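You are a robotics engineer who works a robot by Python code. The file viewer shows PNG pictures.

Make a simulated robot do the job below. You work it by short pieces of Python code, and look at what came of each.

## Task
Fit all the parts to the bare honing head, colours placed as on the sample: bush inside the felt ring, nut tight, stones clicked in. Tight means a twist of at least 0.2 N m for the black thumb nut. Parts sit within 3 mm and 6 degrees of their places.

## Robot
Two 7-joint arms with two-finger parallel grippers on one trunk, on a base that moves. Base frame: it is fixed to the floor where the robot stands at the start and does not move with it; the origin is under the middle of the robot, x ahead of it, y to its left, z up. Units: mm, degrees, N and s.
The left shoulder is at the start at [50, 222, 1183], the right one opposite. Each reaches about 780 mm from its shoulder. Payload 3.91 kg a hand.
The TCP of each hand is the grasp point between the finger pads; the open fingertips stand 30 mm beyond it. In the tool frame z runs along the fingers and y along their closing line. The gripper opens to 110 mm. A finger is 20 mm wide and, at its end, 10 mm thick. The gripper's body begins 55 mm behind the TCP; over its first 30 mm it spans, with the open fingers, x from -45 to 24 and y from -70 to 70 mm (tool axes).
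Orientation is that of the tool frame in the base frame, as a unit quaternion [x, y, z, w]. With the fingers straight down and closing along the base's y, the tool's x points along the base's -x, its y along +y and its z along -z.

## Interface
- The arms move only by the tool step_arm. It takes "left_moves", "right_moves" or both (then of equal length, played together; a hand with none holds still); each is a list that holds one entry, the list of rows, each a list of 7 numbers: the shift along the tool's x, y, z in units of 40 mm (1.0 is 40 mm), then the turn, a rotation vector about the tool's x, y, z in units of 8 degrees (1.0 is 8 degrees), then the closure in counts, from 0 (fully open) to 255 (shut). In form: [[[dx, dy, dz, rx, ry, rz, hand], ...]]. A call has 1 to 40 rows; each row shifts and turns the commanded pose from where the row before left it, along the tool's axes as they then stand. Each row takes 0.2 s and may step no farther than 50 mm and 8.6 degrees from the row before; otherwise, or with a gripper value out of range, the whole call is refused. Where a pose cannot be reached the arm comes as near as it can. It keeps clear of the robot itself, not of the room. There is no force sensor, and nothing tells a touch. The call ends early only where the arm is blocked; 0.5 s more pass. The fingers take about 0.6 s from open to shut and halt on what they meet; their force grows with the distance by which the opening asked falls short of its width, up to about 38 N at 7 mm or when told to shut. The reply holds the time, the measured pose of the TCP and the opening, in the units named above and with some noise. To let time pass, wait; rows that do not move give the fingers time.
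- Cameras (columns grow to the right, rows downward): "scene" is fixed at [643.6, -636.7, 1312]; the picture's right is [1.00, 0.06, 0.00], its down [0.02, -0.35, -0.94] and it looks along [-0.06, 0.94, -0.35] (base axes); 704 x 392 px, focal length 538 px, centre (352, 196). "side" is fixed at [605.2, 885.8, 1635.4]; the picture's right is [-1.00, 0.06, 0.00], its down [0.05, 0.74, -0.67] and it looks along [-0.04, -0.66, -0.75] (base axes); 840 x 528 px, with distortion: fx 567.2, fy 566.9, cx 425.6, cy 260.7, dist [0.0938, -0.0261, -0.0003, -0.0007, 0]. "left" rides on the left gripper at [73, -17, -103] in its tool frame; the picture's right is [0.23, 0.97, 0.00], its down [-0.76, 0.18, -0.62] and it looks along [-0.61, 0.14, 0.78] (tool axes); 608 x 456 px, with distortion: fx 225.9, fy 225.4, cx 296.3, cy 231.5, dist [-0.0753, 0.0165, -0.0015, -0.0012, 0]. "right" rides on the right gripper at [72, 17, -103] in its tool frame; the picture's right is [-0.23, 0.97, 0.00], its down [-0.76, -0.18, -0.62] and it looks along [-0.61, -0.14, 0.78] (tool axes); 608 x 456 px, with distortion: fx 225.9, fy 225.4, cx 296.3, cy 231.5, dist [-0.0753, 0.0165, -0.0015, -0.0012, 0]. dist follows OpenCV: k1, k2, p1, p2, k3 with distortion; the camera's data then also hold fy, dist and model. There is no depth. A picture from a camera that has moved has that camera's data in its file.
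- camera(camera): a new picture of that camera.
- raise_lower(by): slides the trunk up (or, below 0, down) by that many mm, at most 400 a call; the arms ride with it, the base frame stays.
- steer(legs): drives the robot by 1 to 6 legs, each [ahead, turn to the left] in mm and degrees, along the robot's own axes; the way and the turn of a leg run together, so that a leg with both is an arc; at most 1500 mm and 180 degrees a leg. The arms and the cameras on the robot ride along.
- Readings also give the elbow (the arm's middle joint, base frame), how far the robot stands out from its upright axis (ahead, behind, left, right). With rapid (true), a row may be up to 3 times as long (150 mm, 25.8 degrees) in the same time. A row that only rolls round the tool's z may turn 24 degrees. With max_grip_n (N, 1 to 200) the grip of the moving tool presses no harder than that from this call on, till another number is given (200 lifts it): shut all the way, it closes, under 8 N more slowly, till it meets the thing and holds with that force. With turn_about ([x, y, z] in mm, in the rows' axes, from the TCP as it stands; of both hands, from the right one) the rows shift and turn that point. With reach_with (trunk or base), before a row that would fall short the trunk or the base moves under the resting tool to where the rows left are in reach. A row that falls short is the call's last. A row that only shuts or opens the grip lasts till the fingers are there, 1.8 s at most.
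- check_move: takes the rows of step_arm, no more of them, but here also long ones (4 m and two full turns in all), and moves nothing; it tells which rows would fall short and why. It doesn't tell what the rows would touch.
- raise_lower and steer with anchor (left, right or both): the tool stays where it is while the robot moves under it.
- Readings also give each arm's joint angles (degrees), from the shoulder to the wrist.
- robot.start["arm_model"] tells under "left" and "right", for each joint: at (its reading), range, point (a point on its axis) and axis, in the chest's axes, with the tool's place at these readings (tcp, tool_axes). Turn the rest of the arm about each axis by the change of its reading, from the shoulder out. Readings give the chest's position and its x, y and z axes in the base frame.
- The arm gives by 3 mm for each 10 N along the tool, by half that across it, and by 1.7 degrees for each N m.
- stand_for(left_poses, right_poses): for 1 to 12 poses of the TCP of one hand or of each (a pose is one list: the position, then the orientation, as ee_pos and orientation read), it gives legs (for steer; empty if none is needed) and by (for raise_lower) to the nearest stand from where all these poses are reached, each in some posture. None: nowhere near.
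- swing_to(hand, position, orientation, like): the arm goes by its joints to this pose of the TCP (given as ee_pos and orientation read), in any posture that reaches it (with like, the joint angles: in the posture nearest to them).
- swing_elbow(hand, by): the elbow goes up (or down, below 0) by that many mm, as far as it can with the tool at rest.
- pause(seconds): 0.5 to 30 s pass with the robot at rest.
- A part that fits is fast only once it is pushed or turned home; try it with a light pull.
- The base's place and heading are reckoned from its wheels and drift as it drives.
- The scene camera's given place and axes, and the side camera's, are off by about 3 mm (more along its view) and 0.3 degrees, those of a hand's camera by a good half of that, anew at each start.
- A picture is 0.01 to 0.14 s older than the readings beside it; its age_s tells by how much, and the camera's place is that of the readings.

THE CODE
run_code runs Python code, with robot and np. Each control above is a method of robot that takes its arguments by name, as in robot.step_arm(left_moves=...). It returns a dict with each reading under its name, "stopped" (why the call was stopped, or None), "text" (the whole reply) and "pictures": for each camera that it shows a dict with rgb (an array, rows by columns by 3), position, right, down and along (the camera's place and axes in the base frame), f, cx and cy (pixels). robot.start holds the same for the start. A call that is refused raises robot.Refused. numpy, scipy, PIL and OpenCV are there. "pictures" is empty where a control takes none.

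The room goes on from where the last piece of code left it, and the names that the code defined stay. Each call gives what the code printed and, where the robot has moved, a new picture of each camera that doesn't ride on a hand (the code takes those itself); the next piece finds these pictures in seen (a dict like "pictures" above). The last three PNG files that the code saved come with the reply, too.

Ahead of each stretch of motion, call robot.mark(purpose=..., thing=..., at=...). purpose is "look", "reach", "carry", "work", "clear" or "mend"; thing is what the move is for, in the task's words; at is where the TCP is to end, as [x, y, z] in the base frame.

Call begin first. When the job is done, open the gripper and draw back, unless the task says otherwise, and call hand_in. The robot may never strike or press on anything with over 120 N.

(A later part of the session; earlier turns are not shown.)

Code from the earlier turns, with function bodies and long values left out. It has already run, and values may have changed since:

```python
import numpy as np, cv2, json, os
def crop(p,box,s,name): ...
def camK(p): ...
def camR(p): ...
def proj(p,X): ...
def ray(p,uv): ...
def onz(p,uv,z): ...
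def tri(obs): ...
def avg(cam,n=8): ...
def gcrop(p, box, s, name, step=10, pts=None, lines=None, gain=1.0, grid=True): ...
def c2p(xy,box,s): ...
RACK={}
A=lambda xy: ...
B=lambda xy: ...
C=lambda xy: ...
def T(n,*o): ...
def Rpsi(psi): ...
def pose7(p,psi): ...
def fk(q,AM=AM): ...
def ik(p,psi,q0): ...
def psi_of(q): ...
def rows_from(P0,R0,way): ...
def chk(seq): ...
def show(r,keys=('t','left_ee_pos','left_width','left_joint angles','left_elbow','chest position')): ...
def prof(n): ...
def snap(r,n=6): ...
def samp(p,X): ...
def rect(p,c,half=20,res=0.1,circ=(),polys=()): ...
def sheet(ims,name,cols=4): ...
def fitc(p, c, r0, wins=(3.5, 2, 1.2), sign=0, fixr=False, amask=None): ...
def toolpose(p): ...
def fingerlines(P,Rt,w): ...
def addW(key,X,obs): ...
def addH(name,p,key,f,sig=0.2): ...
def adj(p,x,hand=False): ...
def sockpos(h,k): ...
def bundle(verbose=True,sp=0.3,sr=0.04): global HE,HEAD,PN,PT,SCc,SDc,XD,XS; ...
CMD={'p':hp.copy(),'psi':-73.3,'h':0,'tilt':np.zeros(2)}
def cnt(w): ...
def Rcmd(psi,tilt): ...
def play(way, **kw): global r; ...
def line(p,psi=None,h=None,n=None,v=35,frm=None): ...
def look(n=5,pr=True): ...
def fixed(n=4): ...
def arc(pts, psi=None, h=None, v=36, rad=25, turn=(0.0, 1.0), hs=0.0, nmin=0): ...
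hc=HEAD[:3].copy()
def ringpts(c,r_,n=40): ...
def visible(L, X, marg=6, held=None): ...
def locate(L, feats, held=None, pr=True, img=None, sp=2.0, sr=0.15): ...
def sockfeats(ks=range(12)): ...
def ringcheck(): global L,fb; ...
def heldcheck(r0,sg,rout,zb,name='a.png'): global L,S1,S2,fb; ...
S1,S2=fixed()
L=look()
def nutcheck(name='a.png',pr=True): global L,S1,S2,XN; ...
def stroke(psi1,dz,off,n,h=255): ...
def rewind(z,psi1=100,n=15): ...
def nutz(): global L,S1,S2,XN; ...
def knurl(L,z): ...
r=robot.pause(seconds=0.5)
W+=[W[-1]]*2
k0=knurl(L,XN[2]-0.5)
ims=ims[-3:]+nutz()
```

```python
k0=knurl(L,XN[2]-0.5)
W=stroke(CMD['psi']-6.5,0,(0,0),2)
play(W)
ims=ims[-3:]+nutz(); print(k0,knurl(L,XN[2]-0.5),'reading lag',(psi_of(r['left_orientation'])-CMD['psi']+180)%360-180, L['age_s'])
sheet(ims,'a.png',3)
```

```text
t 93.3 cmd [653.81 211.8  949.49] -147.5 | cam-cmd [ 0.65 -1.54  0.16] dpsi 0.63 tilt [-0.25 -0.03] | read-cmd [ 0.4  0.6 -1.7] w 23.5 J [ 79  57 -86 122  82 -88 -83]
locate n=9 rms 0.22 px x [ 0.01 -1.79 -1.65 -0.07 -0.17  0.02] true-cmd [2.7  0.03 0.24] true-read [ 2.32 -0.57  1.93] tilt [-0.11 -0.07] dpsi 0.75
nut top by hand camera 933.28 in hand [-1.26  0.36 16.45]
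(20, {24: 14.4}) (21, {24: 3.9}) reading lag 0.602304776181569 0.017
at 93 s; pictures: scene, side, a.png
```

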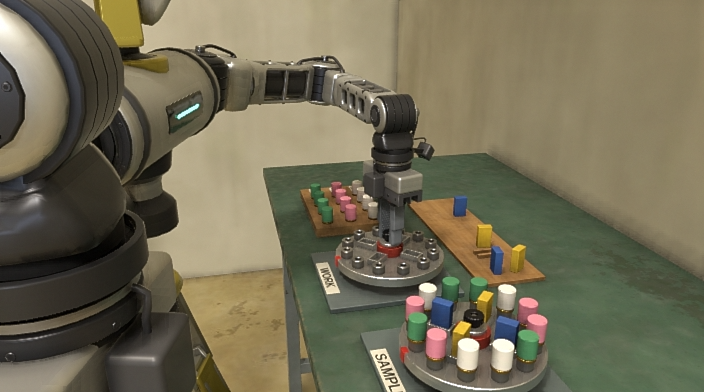

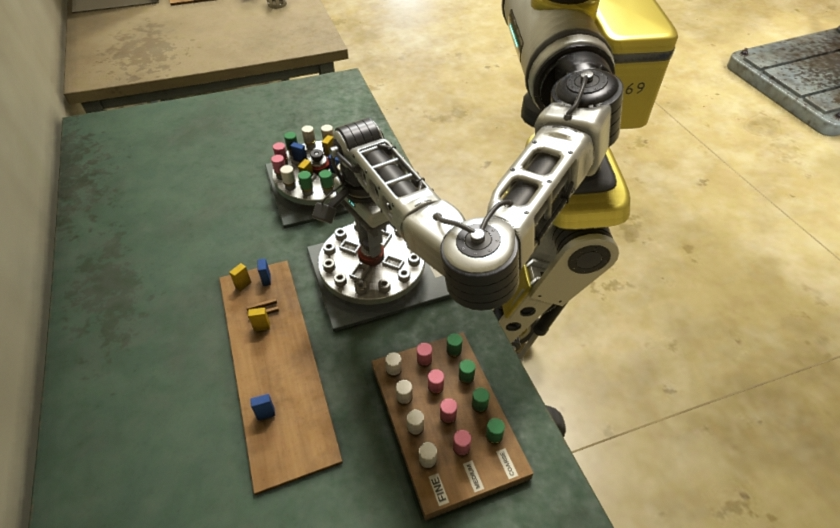

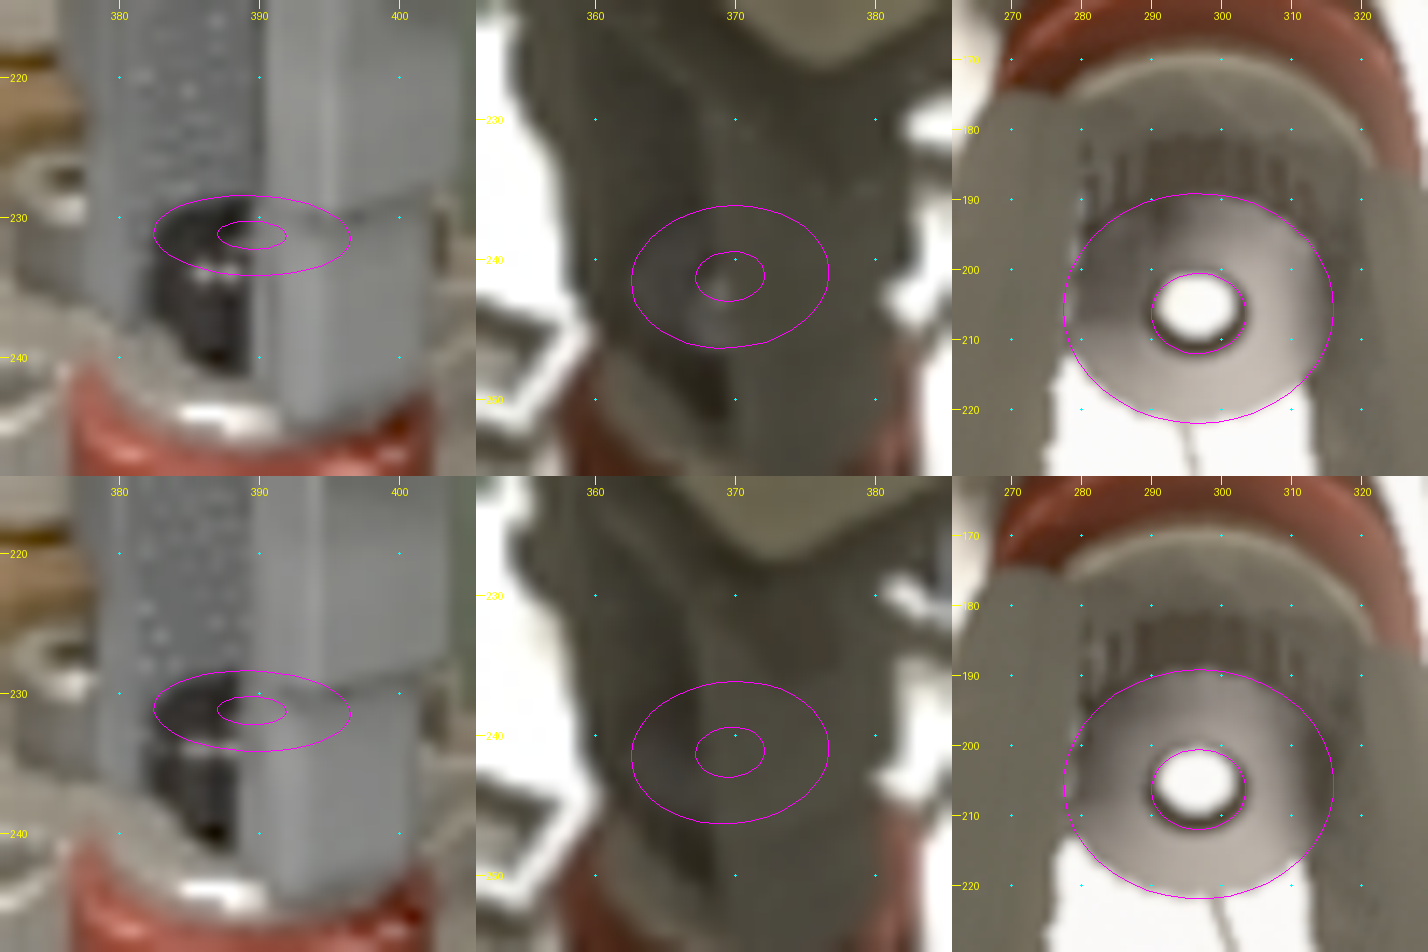

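```python
NUTZ=932.6
robot.mark(purpose='clear',thing='nut',at=(CMD['p']+[0,0,30]).tolist())
play([(CMD['p'],CMD['psi'],cnt(34))])
COL='GPWWGPPWGGWP'
ERRR=np.array([1.2,-0.7,0.5])
def errpsi(psi): return Rpsi(psi).apply([0.6,0,0])
name='W0'; psi=-133.2
robot.mark(purpose='reach',thing='white stone',at=[*PT[name][:2],911])
tg_=PT[name]+[0,0,38]-ERRR-errpsi(psi)
play(arc([CMD['p']+[0,0,32],[tg_[0],tg_[1],972],tg_],psi=psi,h=cnt(36),rad=15,turn=(0.15,0.9)))
L=look()
INRACK=set(RACK)
def rackfeats(): return [(k,PT[k],11.6,0) for k in sorted(INRACK)]
locate(L,rackfeats()); print(L['res'],[round(o[3],2) for o in L['obs']],PT[name])
gcrop(L,(0,0,608,300),2.4,'a.png',step=50,lines=[proj(L['cc'],ringpts(PT[k],11.6)) for k in INRACK if np.linalg.norm(PT[k]-PT[name])<130])
```

```text
t 96.0 cmd [620.47 424.85 937.76] -133.2 | cam-cmd [ 0.26 -1.3  -0.39] dpsi 0.07 tilt [-0.1  -0.01] | read-cmd [ 0.5 -1.6 -0.8] w 36.3 J [  73   91  -84  114   86  -80 -110]
locate n=8 rms 0.12 px x [ 1.47 -0.17 -1.16 -0.31  0.03 -0.01] true-cmd [ 2.18 -0.77  0.01] true-read [1.65 0.88 0.77] tilt [0.04 0.27] dpsi 0.04
{'G2': array([0.08, 0.08]), 'G3': array([ 0.06, -0.04]), 'P1': array([ 0.11, -0.01]), 'P2': array([0.01, 0.04]), 'P3': array([-0.13, -0.13]), 'W0': array([-0.01, -0.17]), 'W1': array([-0.15,  0.36]), 'W2': array([0.05, 0.  ])} [np.float64(11.75), np.float64(11.91), np.float64(11.65), np.float64(11.75), np.float64(11.8), np.float64(11.49), np.float64(11.75), np.float64(11.72)] [622.07576765 424.58701925 900.25838059]
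at 96 s; pictures: scene, side, a.png
```

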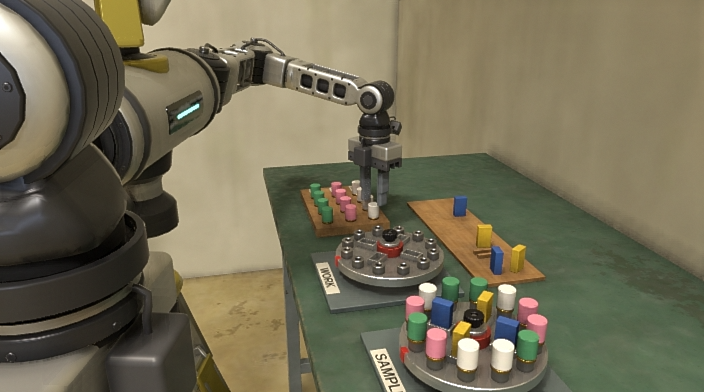

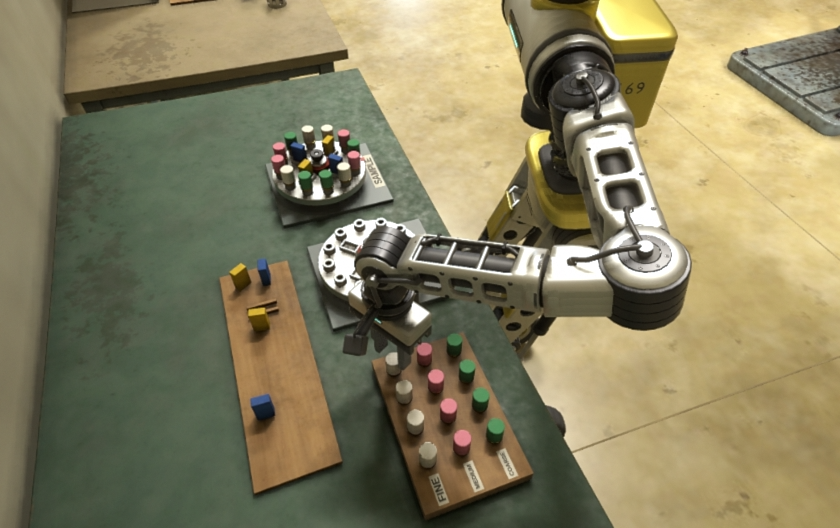

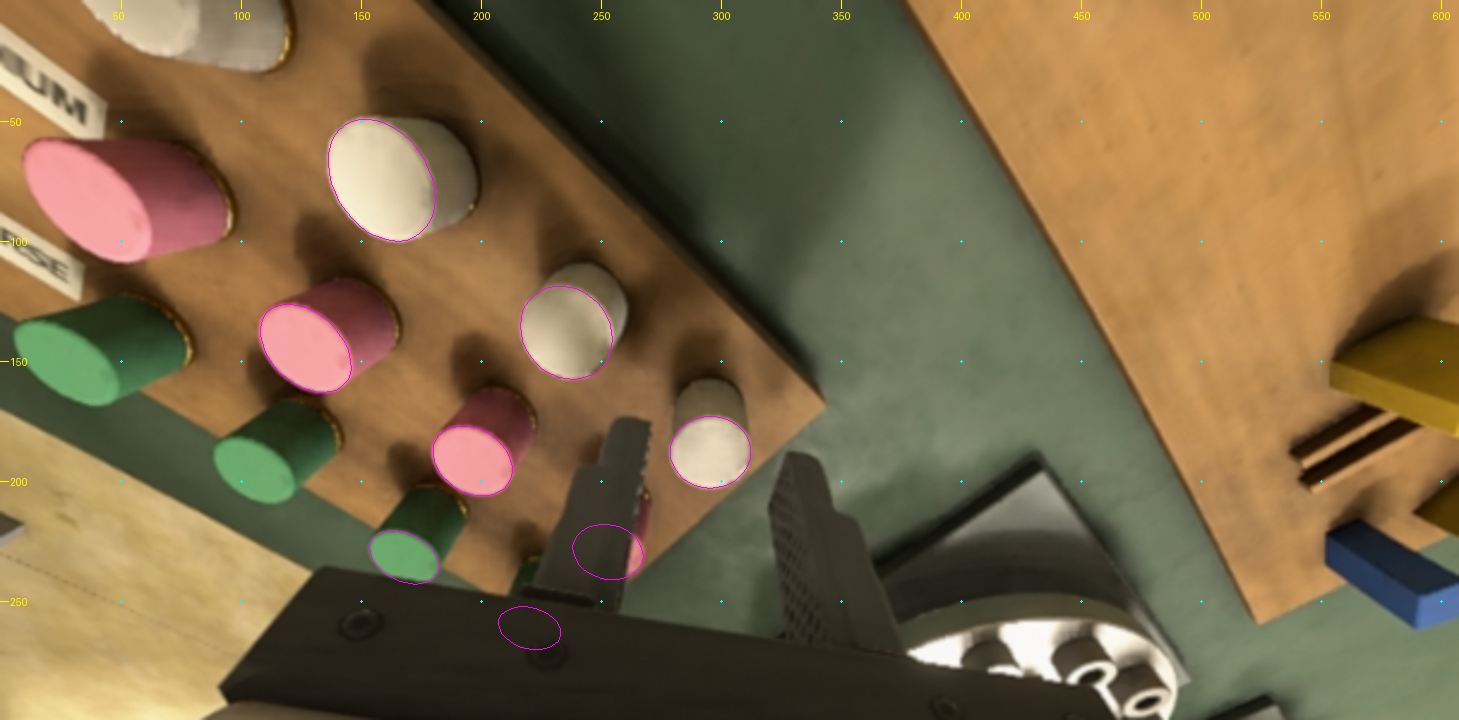

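```python
tgt=CMD['p']+(PT[name]+[0,0,10]-L['Pt'])
play(line(tgt,n=3,h=cnt(32))+[])
play([(tgt,CMD['psi'],255)],max_grip_n=38)
INRACK.discard(name)
L=look(); locate(L,rackfeats(),held=(12,10,42)); LG=L
def stonefit(L,zt):
    f=fitc(L['cc'],L['Pt']+L['Rtt']@[0,0,zt],11.6,wins=(2.5,1.5,1.0),amask=lambda a:np.abs(np.cos(np.radians(a-L['psit'])))>0.35)
    return f,L['Rtt'].T@(f[0]-L['Pt'])
zt=L['Pt'][2]-PT[name][2]
f,INH=stonefit(L,zt); print(f,'in hand',INH.round(2),'vs rack pos',(f[0]-PT[name]).round(2))
i1=gcrop(L,(250,155,345,245),6,None,gain=1.2,lines=[proj(L['cc'],ringpts(f[0],11.6))])
k=10
robot.mark(purpose='carry',thing='white stone',at=(sockpos(HEAD,k)+[0,0,42]).tolist())
ERRH=np.array([1.8,-0.9,0.5])
tg_=sockpos(HEAD,k)+[0,0,70]-Rpsi(psi).apply(INH*[1,1,0])-ERRH-errpsi(psi)
play(arc([CMD['p']+[0,0,70],tg_],rad=22))
L=look(); locate(L,sockfeats(),held=(12,10,42))
f,ih=stonefit(L,zt); print(f,'in hand',ih.round(2),'vs socket',(f[0]-sockpos(HEAD,k)).round(2))
S1,S2=fixed(); X=f[0]
ln=[ringpts(X,11.6),ringpts(X-[0,0,32],11.6),ringpts(X-[0,0,46],4.5),ringpts(sockpos(HEAD,k),5.2)]
u=proj(S1,X)[0].astype(int); v=proj(S2,X)[0].astype(int)
sheet([gcrop(S1,(u[0]-20,u[1]-10,u[0]+20,u[1]+45),12,None,lines=[proj(S1,l) for l in ln],gain=1.2),gcrop(S1,(u[0]-20,u[1]-10,u[0]+20,u[1]+45),12,None,gain=1.2),gcrop(S2,(v[0]-20,v[1]-10,v[0]+20,v[1]+45),12,None,lines=[proj(S2,l) for l in ln])],'a.png',3)
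sheet([i1,gcrop(L,(250,155,345,245),6,None,gain=1.2,lines=[proj(L['cc'],l) for l in ln])],'b.png')
gcrop(L,(0,0,608,300),2.4,'c.png',step=50,pts=proj(L['cc'],[sockpos(HEAD,j) for j in range(12)]))
```

```text
t 97.6 cmd [619.89 425.36 910.25] -133.2 | cam-cmd [ 0.21 -1.53  0.42] dpsi 0.08 tilt [-0.12  0.1 ] | read-cmd [ 0.4  0.4 -0.6] w 22.6 J [  70   89  -86  113   83  -75 -109]
locate n=5 rms 0.13 px x [ 1.77 -0.03 -0.62 -0.34 -0.08 -0.2 ] true-cmd [ 2.44 -1.63  0.44] true-read [ 2.03 -2.07  1.09] tilt [0.21 0.3 ] dpsi -0.03
(array([622.492357  , 423.28032919, 900.25859449]), np.float64(11.130337110961857), 0.11018311711970846, 46) in hand [-0.28  0.44 10.43] vs rack pos [ 0.42 -1.31  0.  ]
t 99.5 cmd [598.13 263.6  977.79] -133.2 | cam-cmd [ 0.07 -2.37 -1.49] dpsi 0.10 tilt [-0.08  0.05] | read-cmd [ 0.1 -2.3 -1.5] w 22.6 J [ 80  74 -83 134  86 -90 -73]
locate n=8 rms 0.07 px x [ 1.84 -0.74 -1.9  -0.02 -0.04 -0.01] true-cmd [ 2.63 -1.77 -0.49] true-read [2.56 0.53 1.  ] tilt [-0.04  0.05] dpsi 0.11
(array([600.99516477, 261.61521667, 966.86492434]), np.float64(10.937410000170992), 0.11300836350635171, 46) in hand [ 0.    0.33 10.43] vs socket [ 0.53 -1.01 58.57]
at 99 s; pictures: scene, side, a.png, b.png, c.png
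```

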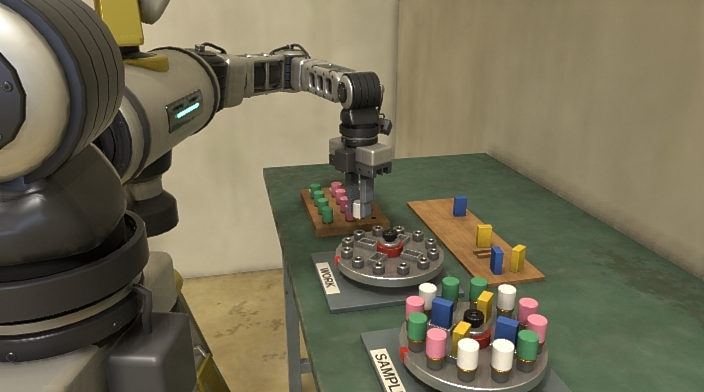

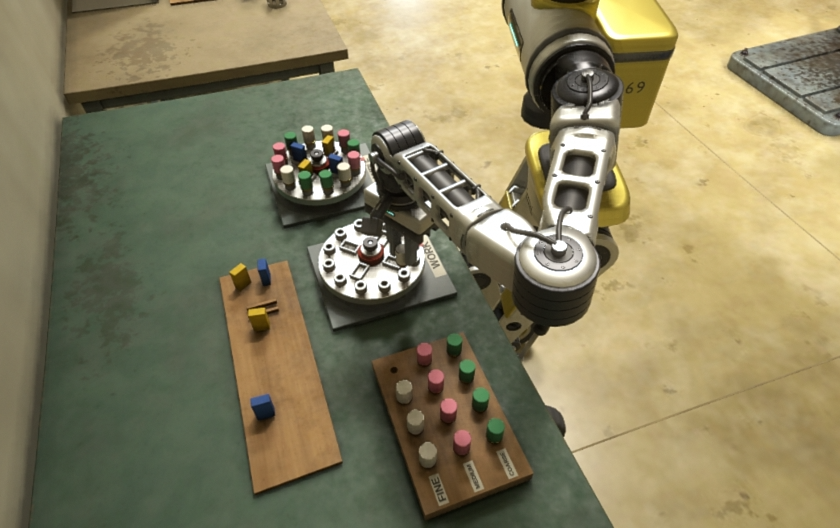

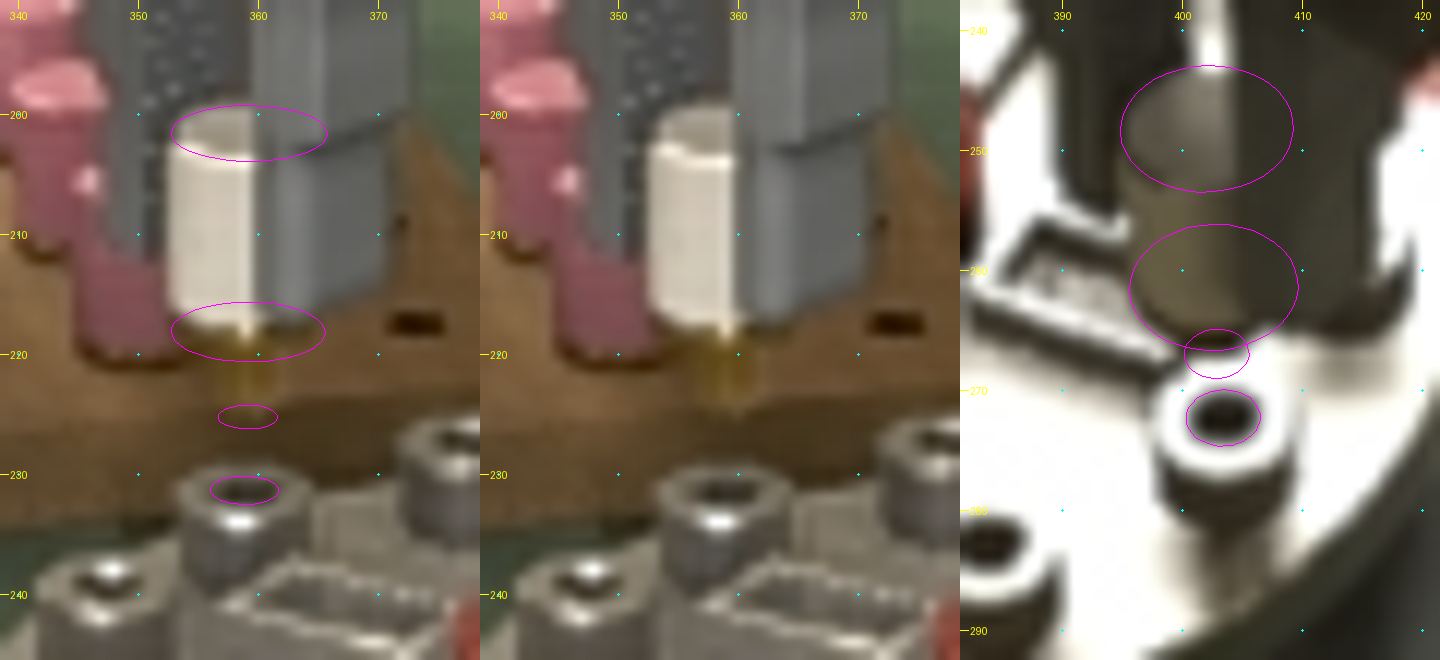

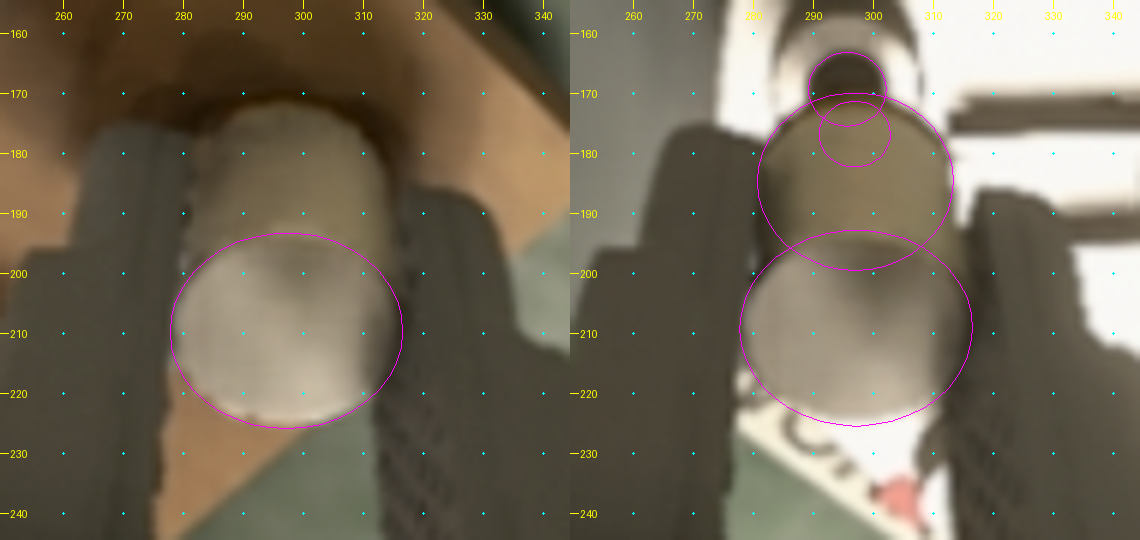

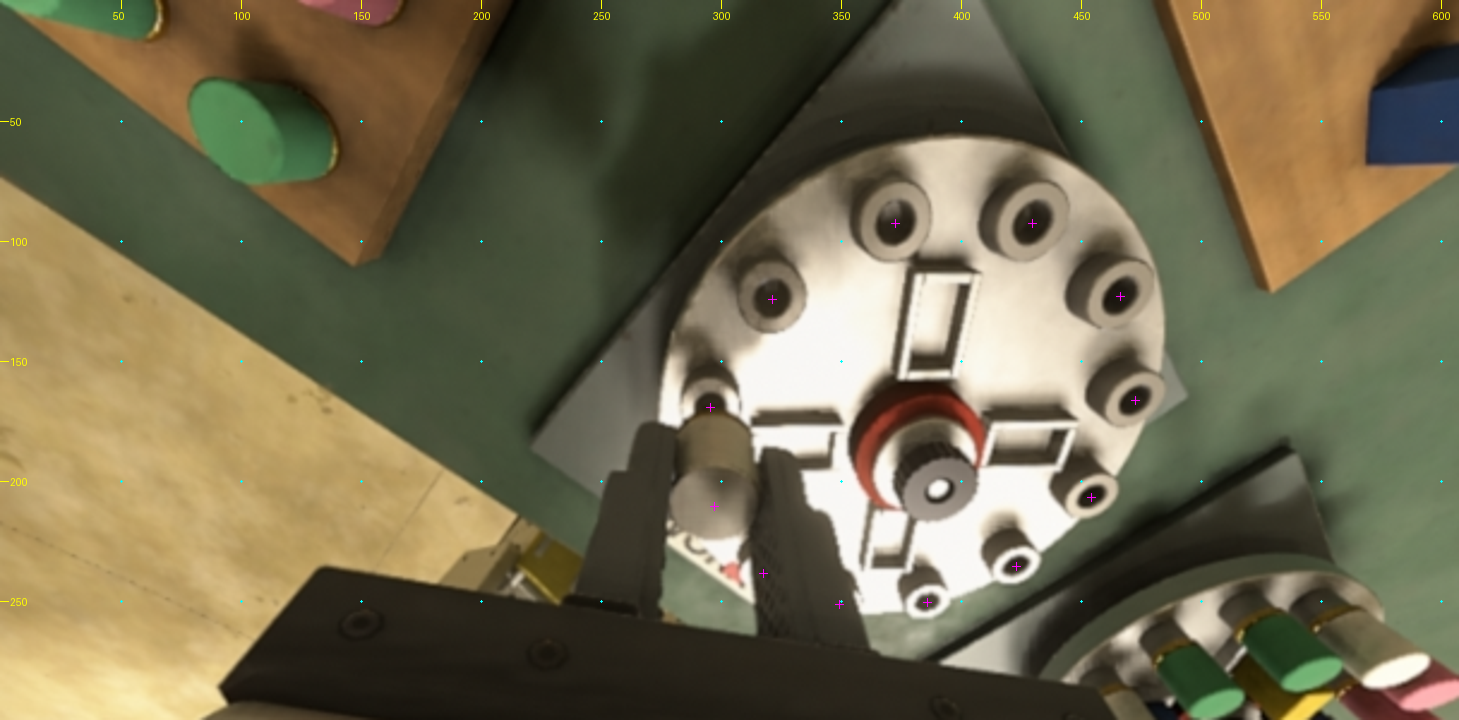

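```python
PLACED={}
def headfeats():
    F=[]
    for j in range(12):
        if j in PLACED: F.append((('T',j),PLACED[j],11.6,0))
        else: F.append((('S',j),sockpos(HEAD,j),5.2,1))
    return F
def occluded(L,X,rr):
    # hidden behind a placed stone or the nut?
    o=L['c']['position']; obst=[(p[:2],13,p[2]) for p in PLACED.values()]+[(hc[:2],13,933.)]
    for c_,R_,zt_ in obst:
        if zt_<=X[2]+2: continue
        for t in np.linspace(0,1,8):
            z=X[2]+t*(zt_-X[2]); q=X+(o-X)*(z-X[2])/(o[2]-X[2])
            if np.linalg.norm(q[:2]-c_)<R_+rr+0.5: return True
    return False
def stonecheck(k,pic=None,pr=True):
    global L
    L=look(n=4,pr=pr); F=[f_ for f_ in headfeats() if f_[0][1]!=k and not occluded(L,f_[1],f_[2])]
    locate(L,F,held=(12,ZT,ZT+32),pr=pr)
    f,ih=stonefit(L,ZT); d=f[0]-sockpos(HEAD,k)
    print('  in hand',ih.round(2),'r %.2f'%f[1],'top-socket',d.round(2),'w',L['w'])
    L['d']=d; L['ih']=ih; L['top']=f[0]
    return d
def views(X,k,withfixed=True):
    ln=[ringpts(X,11.3),ringpts(X-[0,0,30],11.3),ringpts(sockpos(HEAD,k),10)]
    out=[gcrop(L,(252,150,342,240),5.3,None,gain=1.2,lines=[proj(L['cc'],l) for l in ln[:2]],grid=False)]
    if withfixed:
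        S1,S2=fixed(3); u=proj(S1,sockpos(HEAD,k))[0].astype(int); v=proj(S2,sockpos(HEAD,k))[0].astype(int)
        out+=[gcrop(S1,(u[0]-20,u[1]-30,u[0]+20,u[1]+10),12,None,gain=1.2,lines=[proj(S1,l) for l in (ln[0],ln[2])],grid=False),gcrop(S2,(v[0]-20,v[1]-30,v[0]+20,v[1]+10),12,None,gain=1.2,lines=[proj(S2,l) for l in (ln[0],ln[2])],grid=False)]
    return out
ZT=zt; d=f[0]-sockpos(HEAD,k)
play(line(CMD['p']+[-d[0],-d[1],47.5-d[2]],n=2))
d=stonecheck(k); sheet(views(L['top'],k),'a.png',3)
```

```text
t 100.1 cmd [597.6  264.61 966.72] -133.2 | cam-cmd [ 0.7 -2.1 -0.4] dpsi 0.04 tilt [-0.22  0.02] | read-cmd [-0.1 -0.7 -1.4] w 22.6 J [ 78  74 -84 134  84 -88 -73]
locate n=8 rms 0.09 px x [ 1.26 -1.56 -1.86  0.01 -0.09  0.01] true-cmd [ 3.15 -0.8   0.09] true-read [ 3.25 -0.09  1.51] tilt [-0.17 -0.03] dpsi 0.11
  in hand [ 0.03  0.29 10.43] r 10.90 top-socket [ 0.49  1.   48.09] w 22.6
at 100 s; pictures: scene, side, a.png
```

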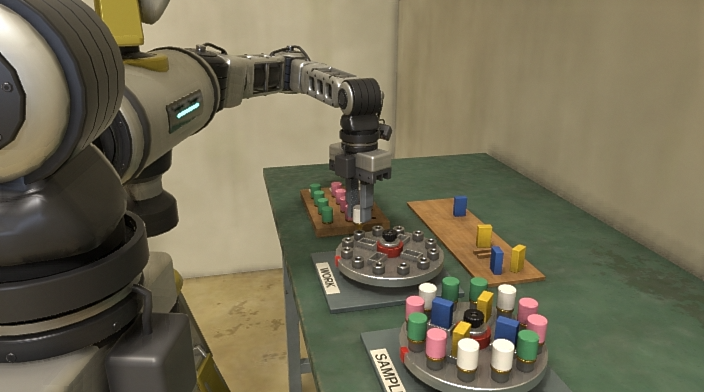

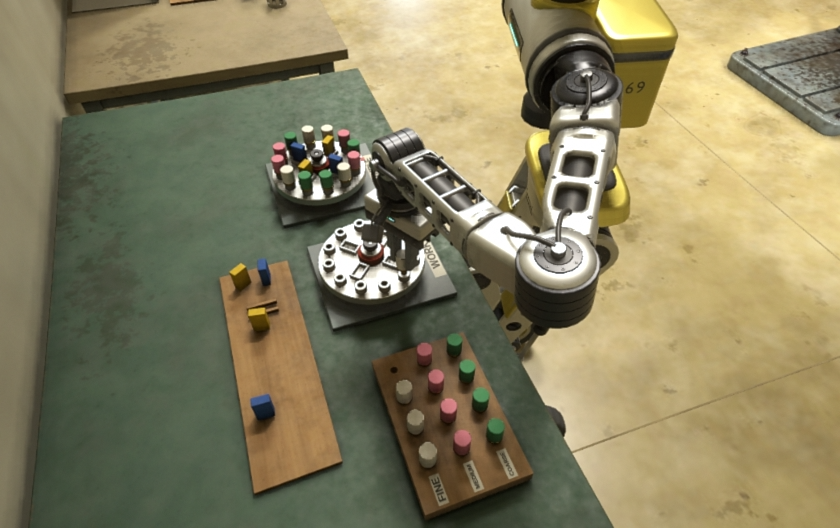

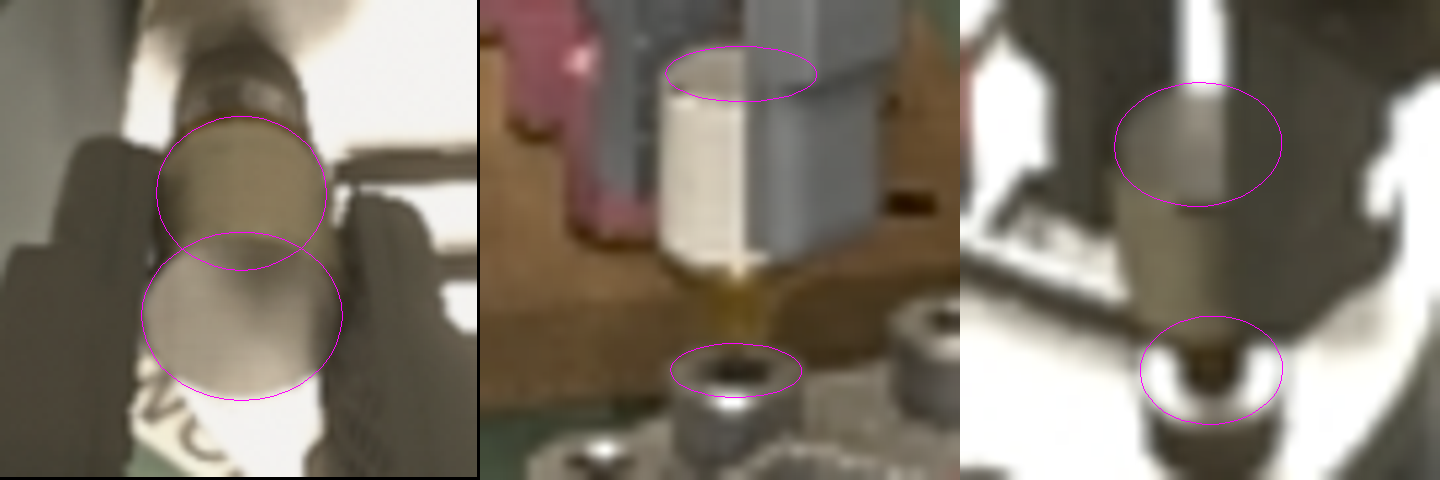

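```python
r=robot.pause(seconds=0.5); d=stonecheck(k)
```

```text
t 100.6 cmd [597.6  264.61 966.72] -133.2 | cam-cmd [ 0.68 -2.09 -0.13] dpsi 0.03 tilt [-0.16  0.02] | read-cmd [-0.1 -0.7 -1.2] w 22.6 J [ 78  74 -84 134  84 -88 -73]
locate n=8 rms 0.08 px x [ 1.3  -1.55 -1.85  0.03 -0.09  0.02] true-cmd [ 3.14 -0.84  0.39] true-read [ 3.24 -0.13  1.6 ] tilt [-0.13 -0.04] dpsi 0.10
  in hand [-1.000e-02  3.000e-01  1.043e+01] r 10.92 top-socket [ 0.46  0.93 48.38] w 22.6
at 101 s; pictures: scene, side
```

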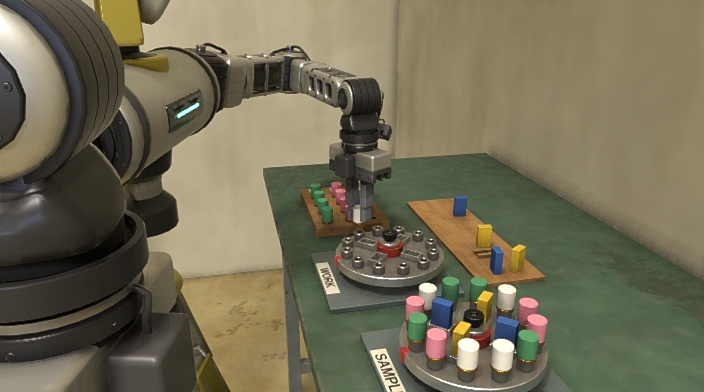

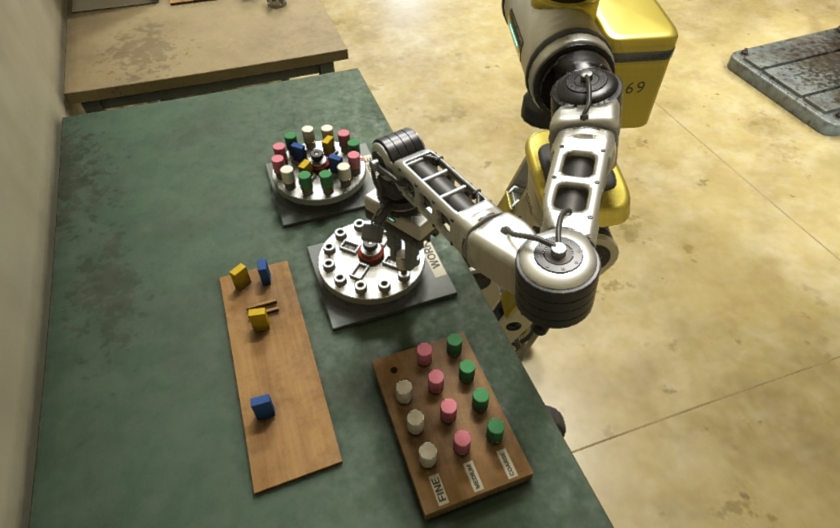

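```python
p0_=CMD['p']+[-d[0],-d[1],0]; dz=d[2]-31.8
play([(p0_+[0,0,-z_],CMD['psi'],255) for z_ in (1,3,6,10,14,dz)])
d=stonecheck(k); sheet(views(L['top'],k),'a.png',3)
```

```text
t 102.0 cmd [597.14 263.68 950.14] -133.2 | cam-cmd [-0.43 -1.17  0.8 ] dpsi 0.05 tilt [-0.05  0.08] | read-cmd [-0.2 -1.  -0.2] w 22.6 J [ 76  74 -85 134  81 -86 -73]
locate n=8 rms 0.10 px x [ 2.96 -1.27 -1.58  0.03 -0.05  0.03] true-cmd [ 3.18 -1.02  1.28] true-read [ 3.42 -0.04  1.52] tilt [-0.05  0.05] dpsi 0.11
  in hand [-0.26  0.32 10.43] r 11.08 top-socket [-0.09 -0.37 32.7 ] w 22.6
at 102 s; pictures: scene, side, a.png
```

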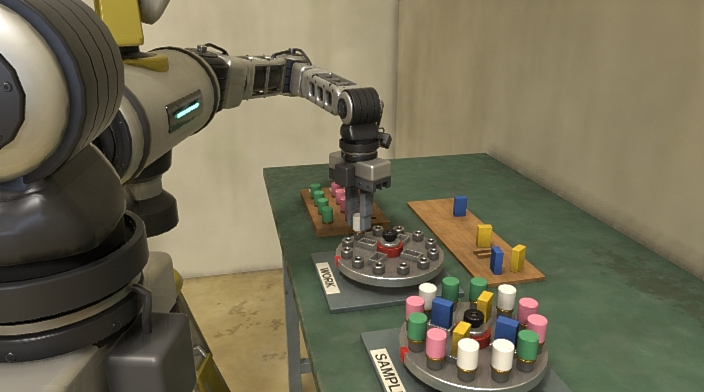

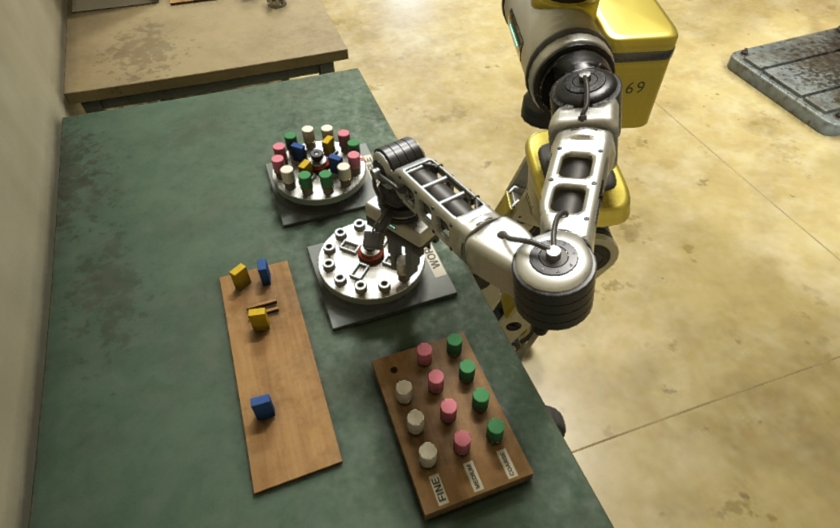

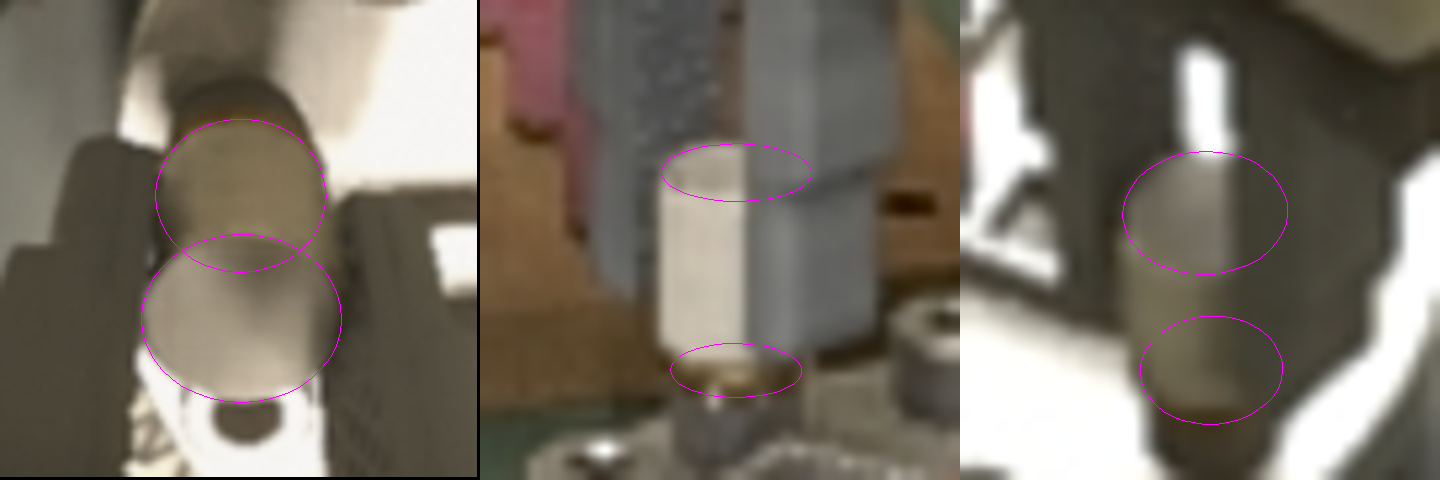

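```python
robot.mark(purpose='work',thing='white stone',at=(CMD['p']+[0,0,-5]).tolist())
pseat=CMD['p'].copy()
play([(pseat+[0,0,-z_],CMD['psi'],255) for z_ in (2,4,5.5)])
d=stonecheck(k); sheet(views(L['top'],k),'a.png',3)
```

```text
t 102.8 cmd [597.14 263.68 944.64] -133.2 | cam-cmd [ 0.18 -2.23  4.4 ] dpsi 0.03 tilt [0.03 0.04] | read-cmd [ 0.8 -0.9  5.1] w 22.6 J [ 76  74 -85 134  81 -86 -73]
locate n=8 rms 0.11 px x [ 1.61 -1.14 -2.67  0.06 -0.05  0.07] true-cmd [ 2.9  -0.97  5.86] true-read [ 2.14 -0.08  0.8 ] tilt [-0.   -0.01] dpsi 0.12
  in hand [-0.31  0.33 10.43] r 11.12 top-socket [-0.39 -0.36 31.77] w 22.6
at 103 s; pictures: scene, side, a.png
```

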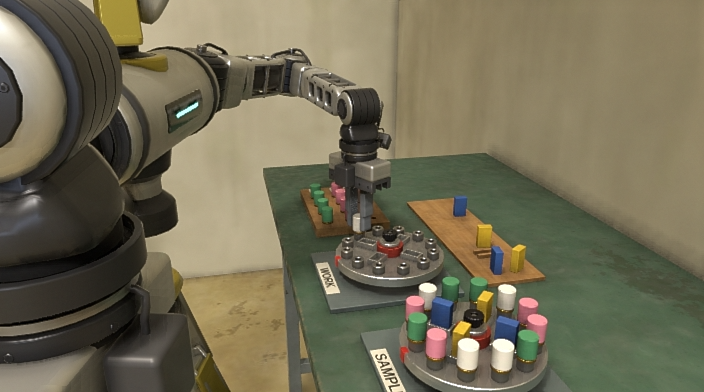

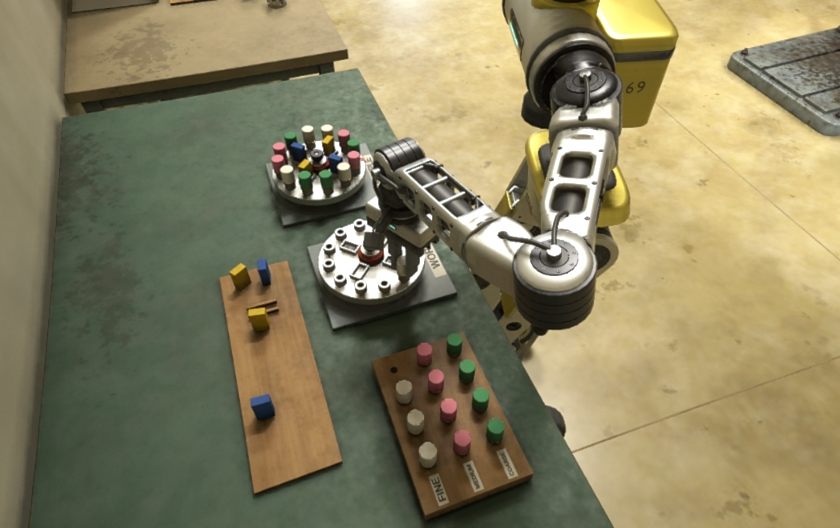

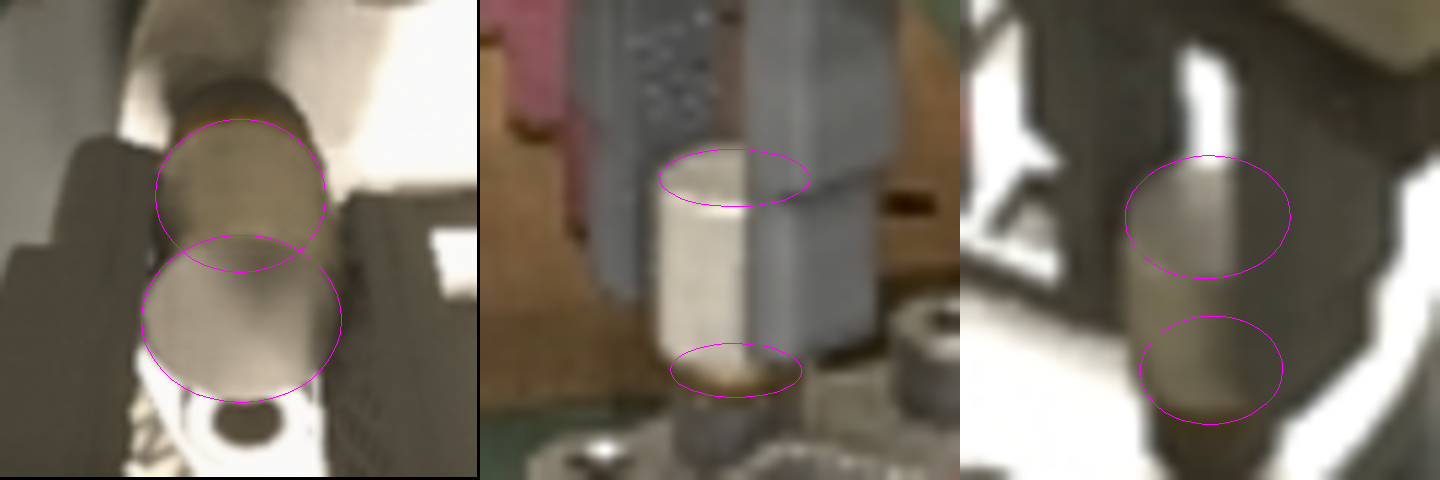

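```python
def topz(k,z0):
    # height of a stone's top that stands on the socket's axis
    s=sockpos(HEAD,k); z=z0
    for i in range(2):
        f=fitc(L['cc'],[s[0],s[1],z],11.3,wins=(3,1.5,1.0),amask=lambda a:np.abs(np.cos(np.radians(a-L['psit'])))>0.35)
        v=ray(L['cc'],proj(L['cc'],f[0])[0])[0]; o=L['cc']['position']; t_=((s[:2]-o[:2])@v[:2])/(v[:2]@v[:2]); z=o[2]+v[2]*t_
    return z,f[1]
def pullcheck(k):
    global L
    L=look(n=4); F=[f_ for f_ in headfeats() if f_[0][1]!=k and not occluded(L,f_[1],f_[2])]
    locate(L,F,held=(12,ZT,ZT+40))
    z,rr=topz(k,HEAD[2]+33.5); print('  after pull: top-socket %.2f r %.2f; in hand z %.2f (was %.2f) w %.1f'%(z-HEAD[2],rr,L['Pt'][2]-z,ZT,L['w']))
    return z-HEAD[2]
play([(pseat+[0,0,z_],CMD['psi'],255) for z_ in (-2,0,2,4,6)],max_grip_n=3)
hz=pullcheck(k); sheet(views(sockpos(HEAD,k)+[0,0,31.8],k),'a.png',3)
```

```text
t 104.4 cmd [597.14 263.68 956.14] -133.2 | cam-cmd [ 0.65 -1.55  0.42] dpsi 0.13 tilt [-0.11  0.01] | read-cmd [-0.4 -0.3 -1. ] w 23.5 J [ 76  74 -85 134  82 -87 -73]
locate n=8 rms 0.11 px x [ 1.93 -1.48 -1.34  0.06 -0.04  0.03] true-cmd [ 3.34 -0.93  0.62] true-read [ 3.78 -0.64  1.66] tilt [-0.13 -0.05] dpsi 0.19
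  after pull: top-socket 36.24 r 11.11; in hand z 12.22 (was 10.43) w 23.5
at 104 s; pictures: scene, side, a.png
```

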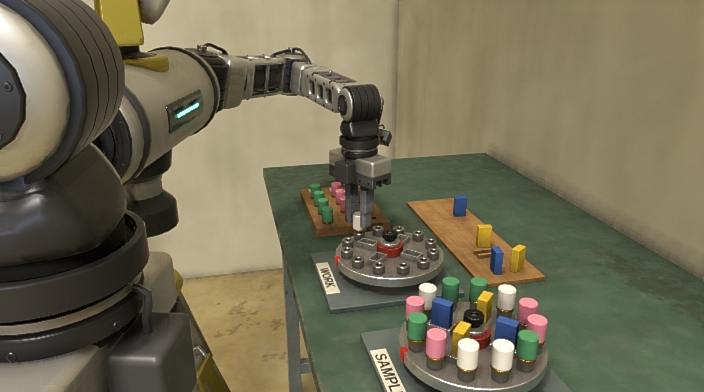

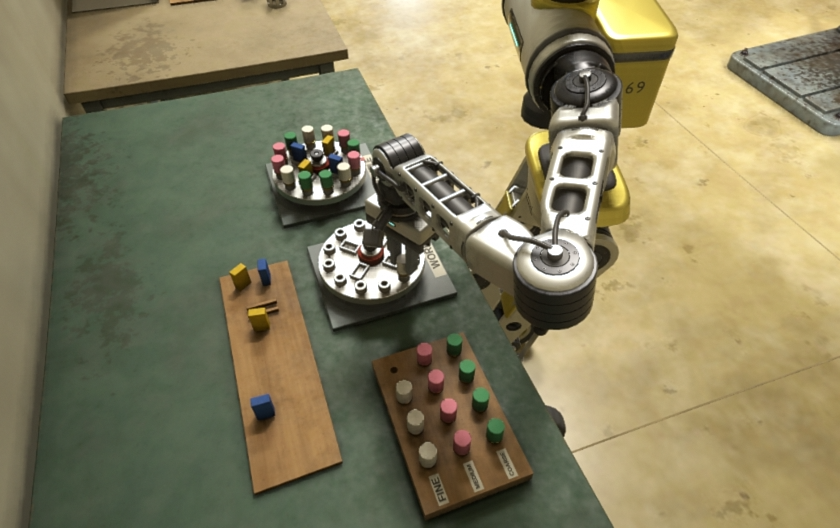

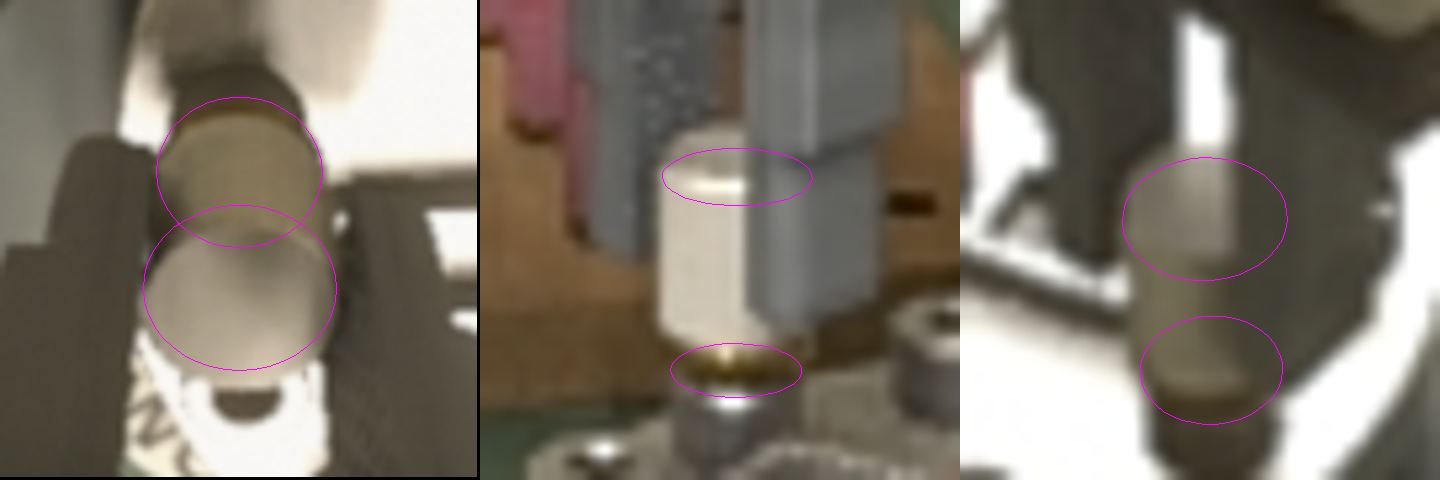

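```python
robot.mark(purpose='mend',thing='white stone',at=(pseat+[0,0,-8]).tolist())
ZT=12.2
p0_=CMD['p'].copy()
play([(p0_,CMD['psi'],255)]+[(p0_+[0,0,z_],CMD['psi'],255) for z_ in (0,5,11)],max_grip_n=200)
d=stonecheck(k); sheet(views(L['top'],k),'a.png',3)
```

```text
t 105.7 cmd [597.14 263.68 967.14] -133.2 | cam-cmd [ 0.22 -1.36  0.04] dpsi 0.16 tilt [-0.09  0.07] | read-cmd [ 0.1 -0.9 -0.7] w 22.5 J [ 78  74 -83 134  84 -89 -73]
locate n=8 rms 0.10 px x [ 2.56 -1.42 -1.59  0.09  0.    0.03] true-cmd [ 3.4  -0.94  0.52] true-read [ 3.34 -0.06  1.25] tilt [-0.15  0.  ] dpsi 0.17
  in hand [ 0.26  0.08 12.2 ] r 10.88 top-socket [ 0.28  0.25 47.16] w 22.5
at 106 s; pictures: scene, side, a.png
```

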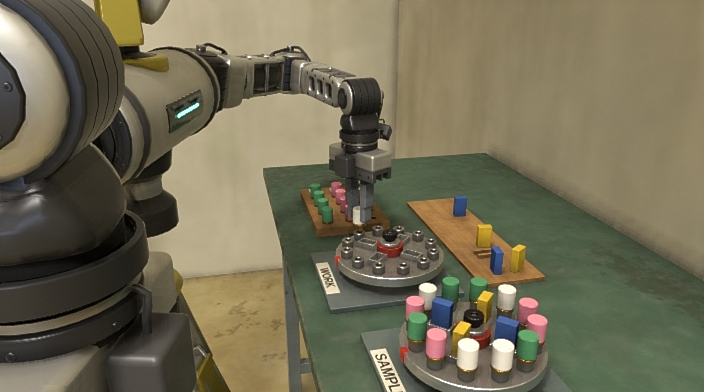

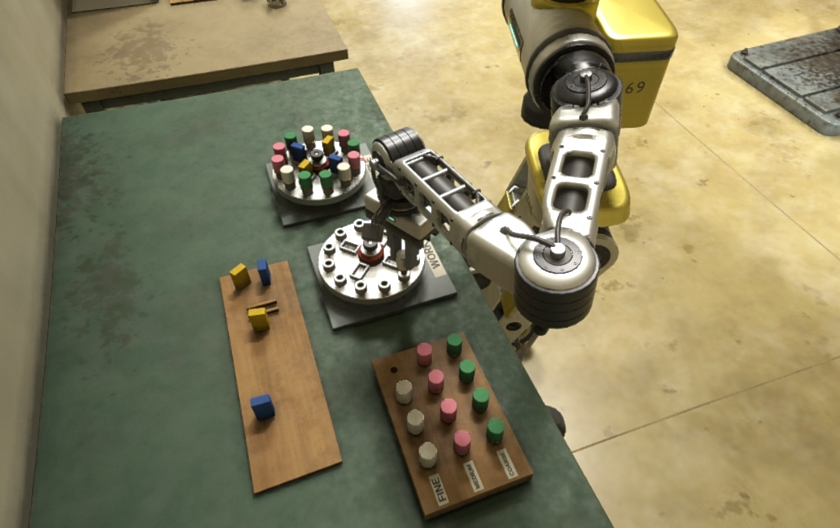

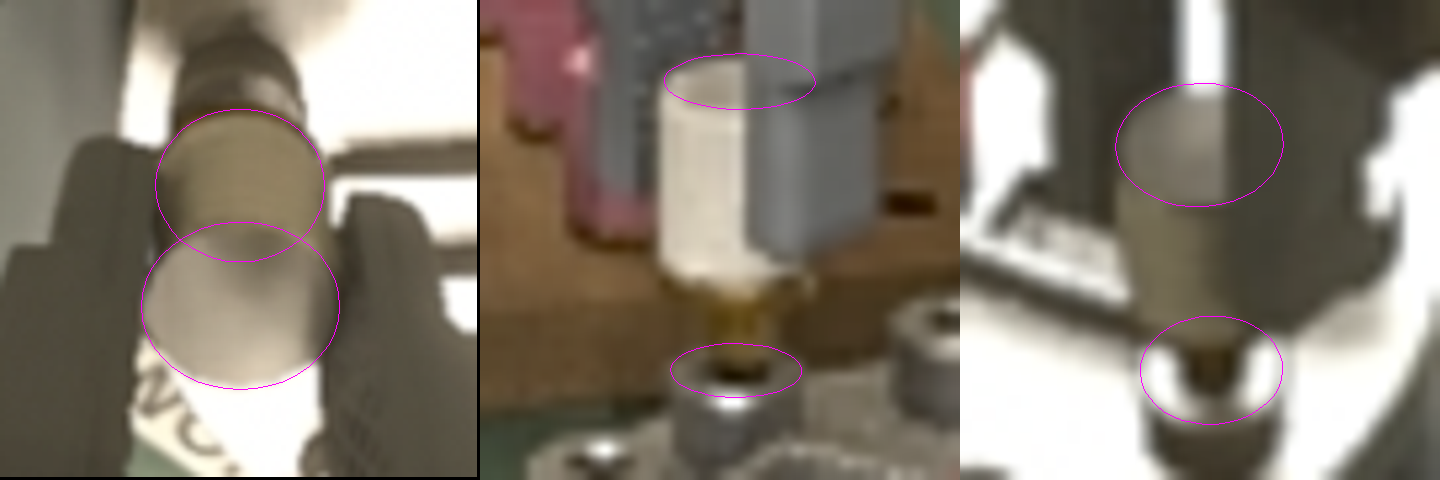

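```python
ZT=12.8
p0_=CMD['p']+[-0.1,0,0]; dz=d[2]-0.6-31.8; pseat=p0_-[0,0,dz]
play([(p0_+[0,0,-z_],CMD['psi'],255) for z_ in (2,6,11,dz,dz+3,dz+6,dz+9,dz+9)])
d=stonecheck(k); sheet(views(L['top'],k),'a.png',3)
```

```text
t 107.4 cmd [597.04 263.68 943.37] -133.2 | cam-cmd [ 1.68 -0.81  7.54] dpsi 0.23 tilt [0.01 0.07] | read-cmd [0.2 0.7 8.3] w 22.5 J [ 75  74 -84 134  81 -87 -73]
locate n=7 rms 0.12 px x [ 1.2   0.65 -2.02  0.04 -0.07 -0.07] true-cmd [ 3.19 -0.89  9.58] true-read [ 3.04 -1.61  1.25] tilt [ 0.08 -0.01] dpsi 0.22
  in hand [-0.42  0.38 12.8 ] r 11.15 top-socket [-0.22 -0.4  31.86] w 22.5
at 107 s; pictures: scene, side, a.png
```

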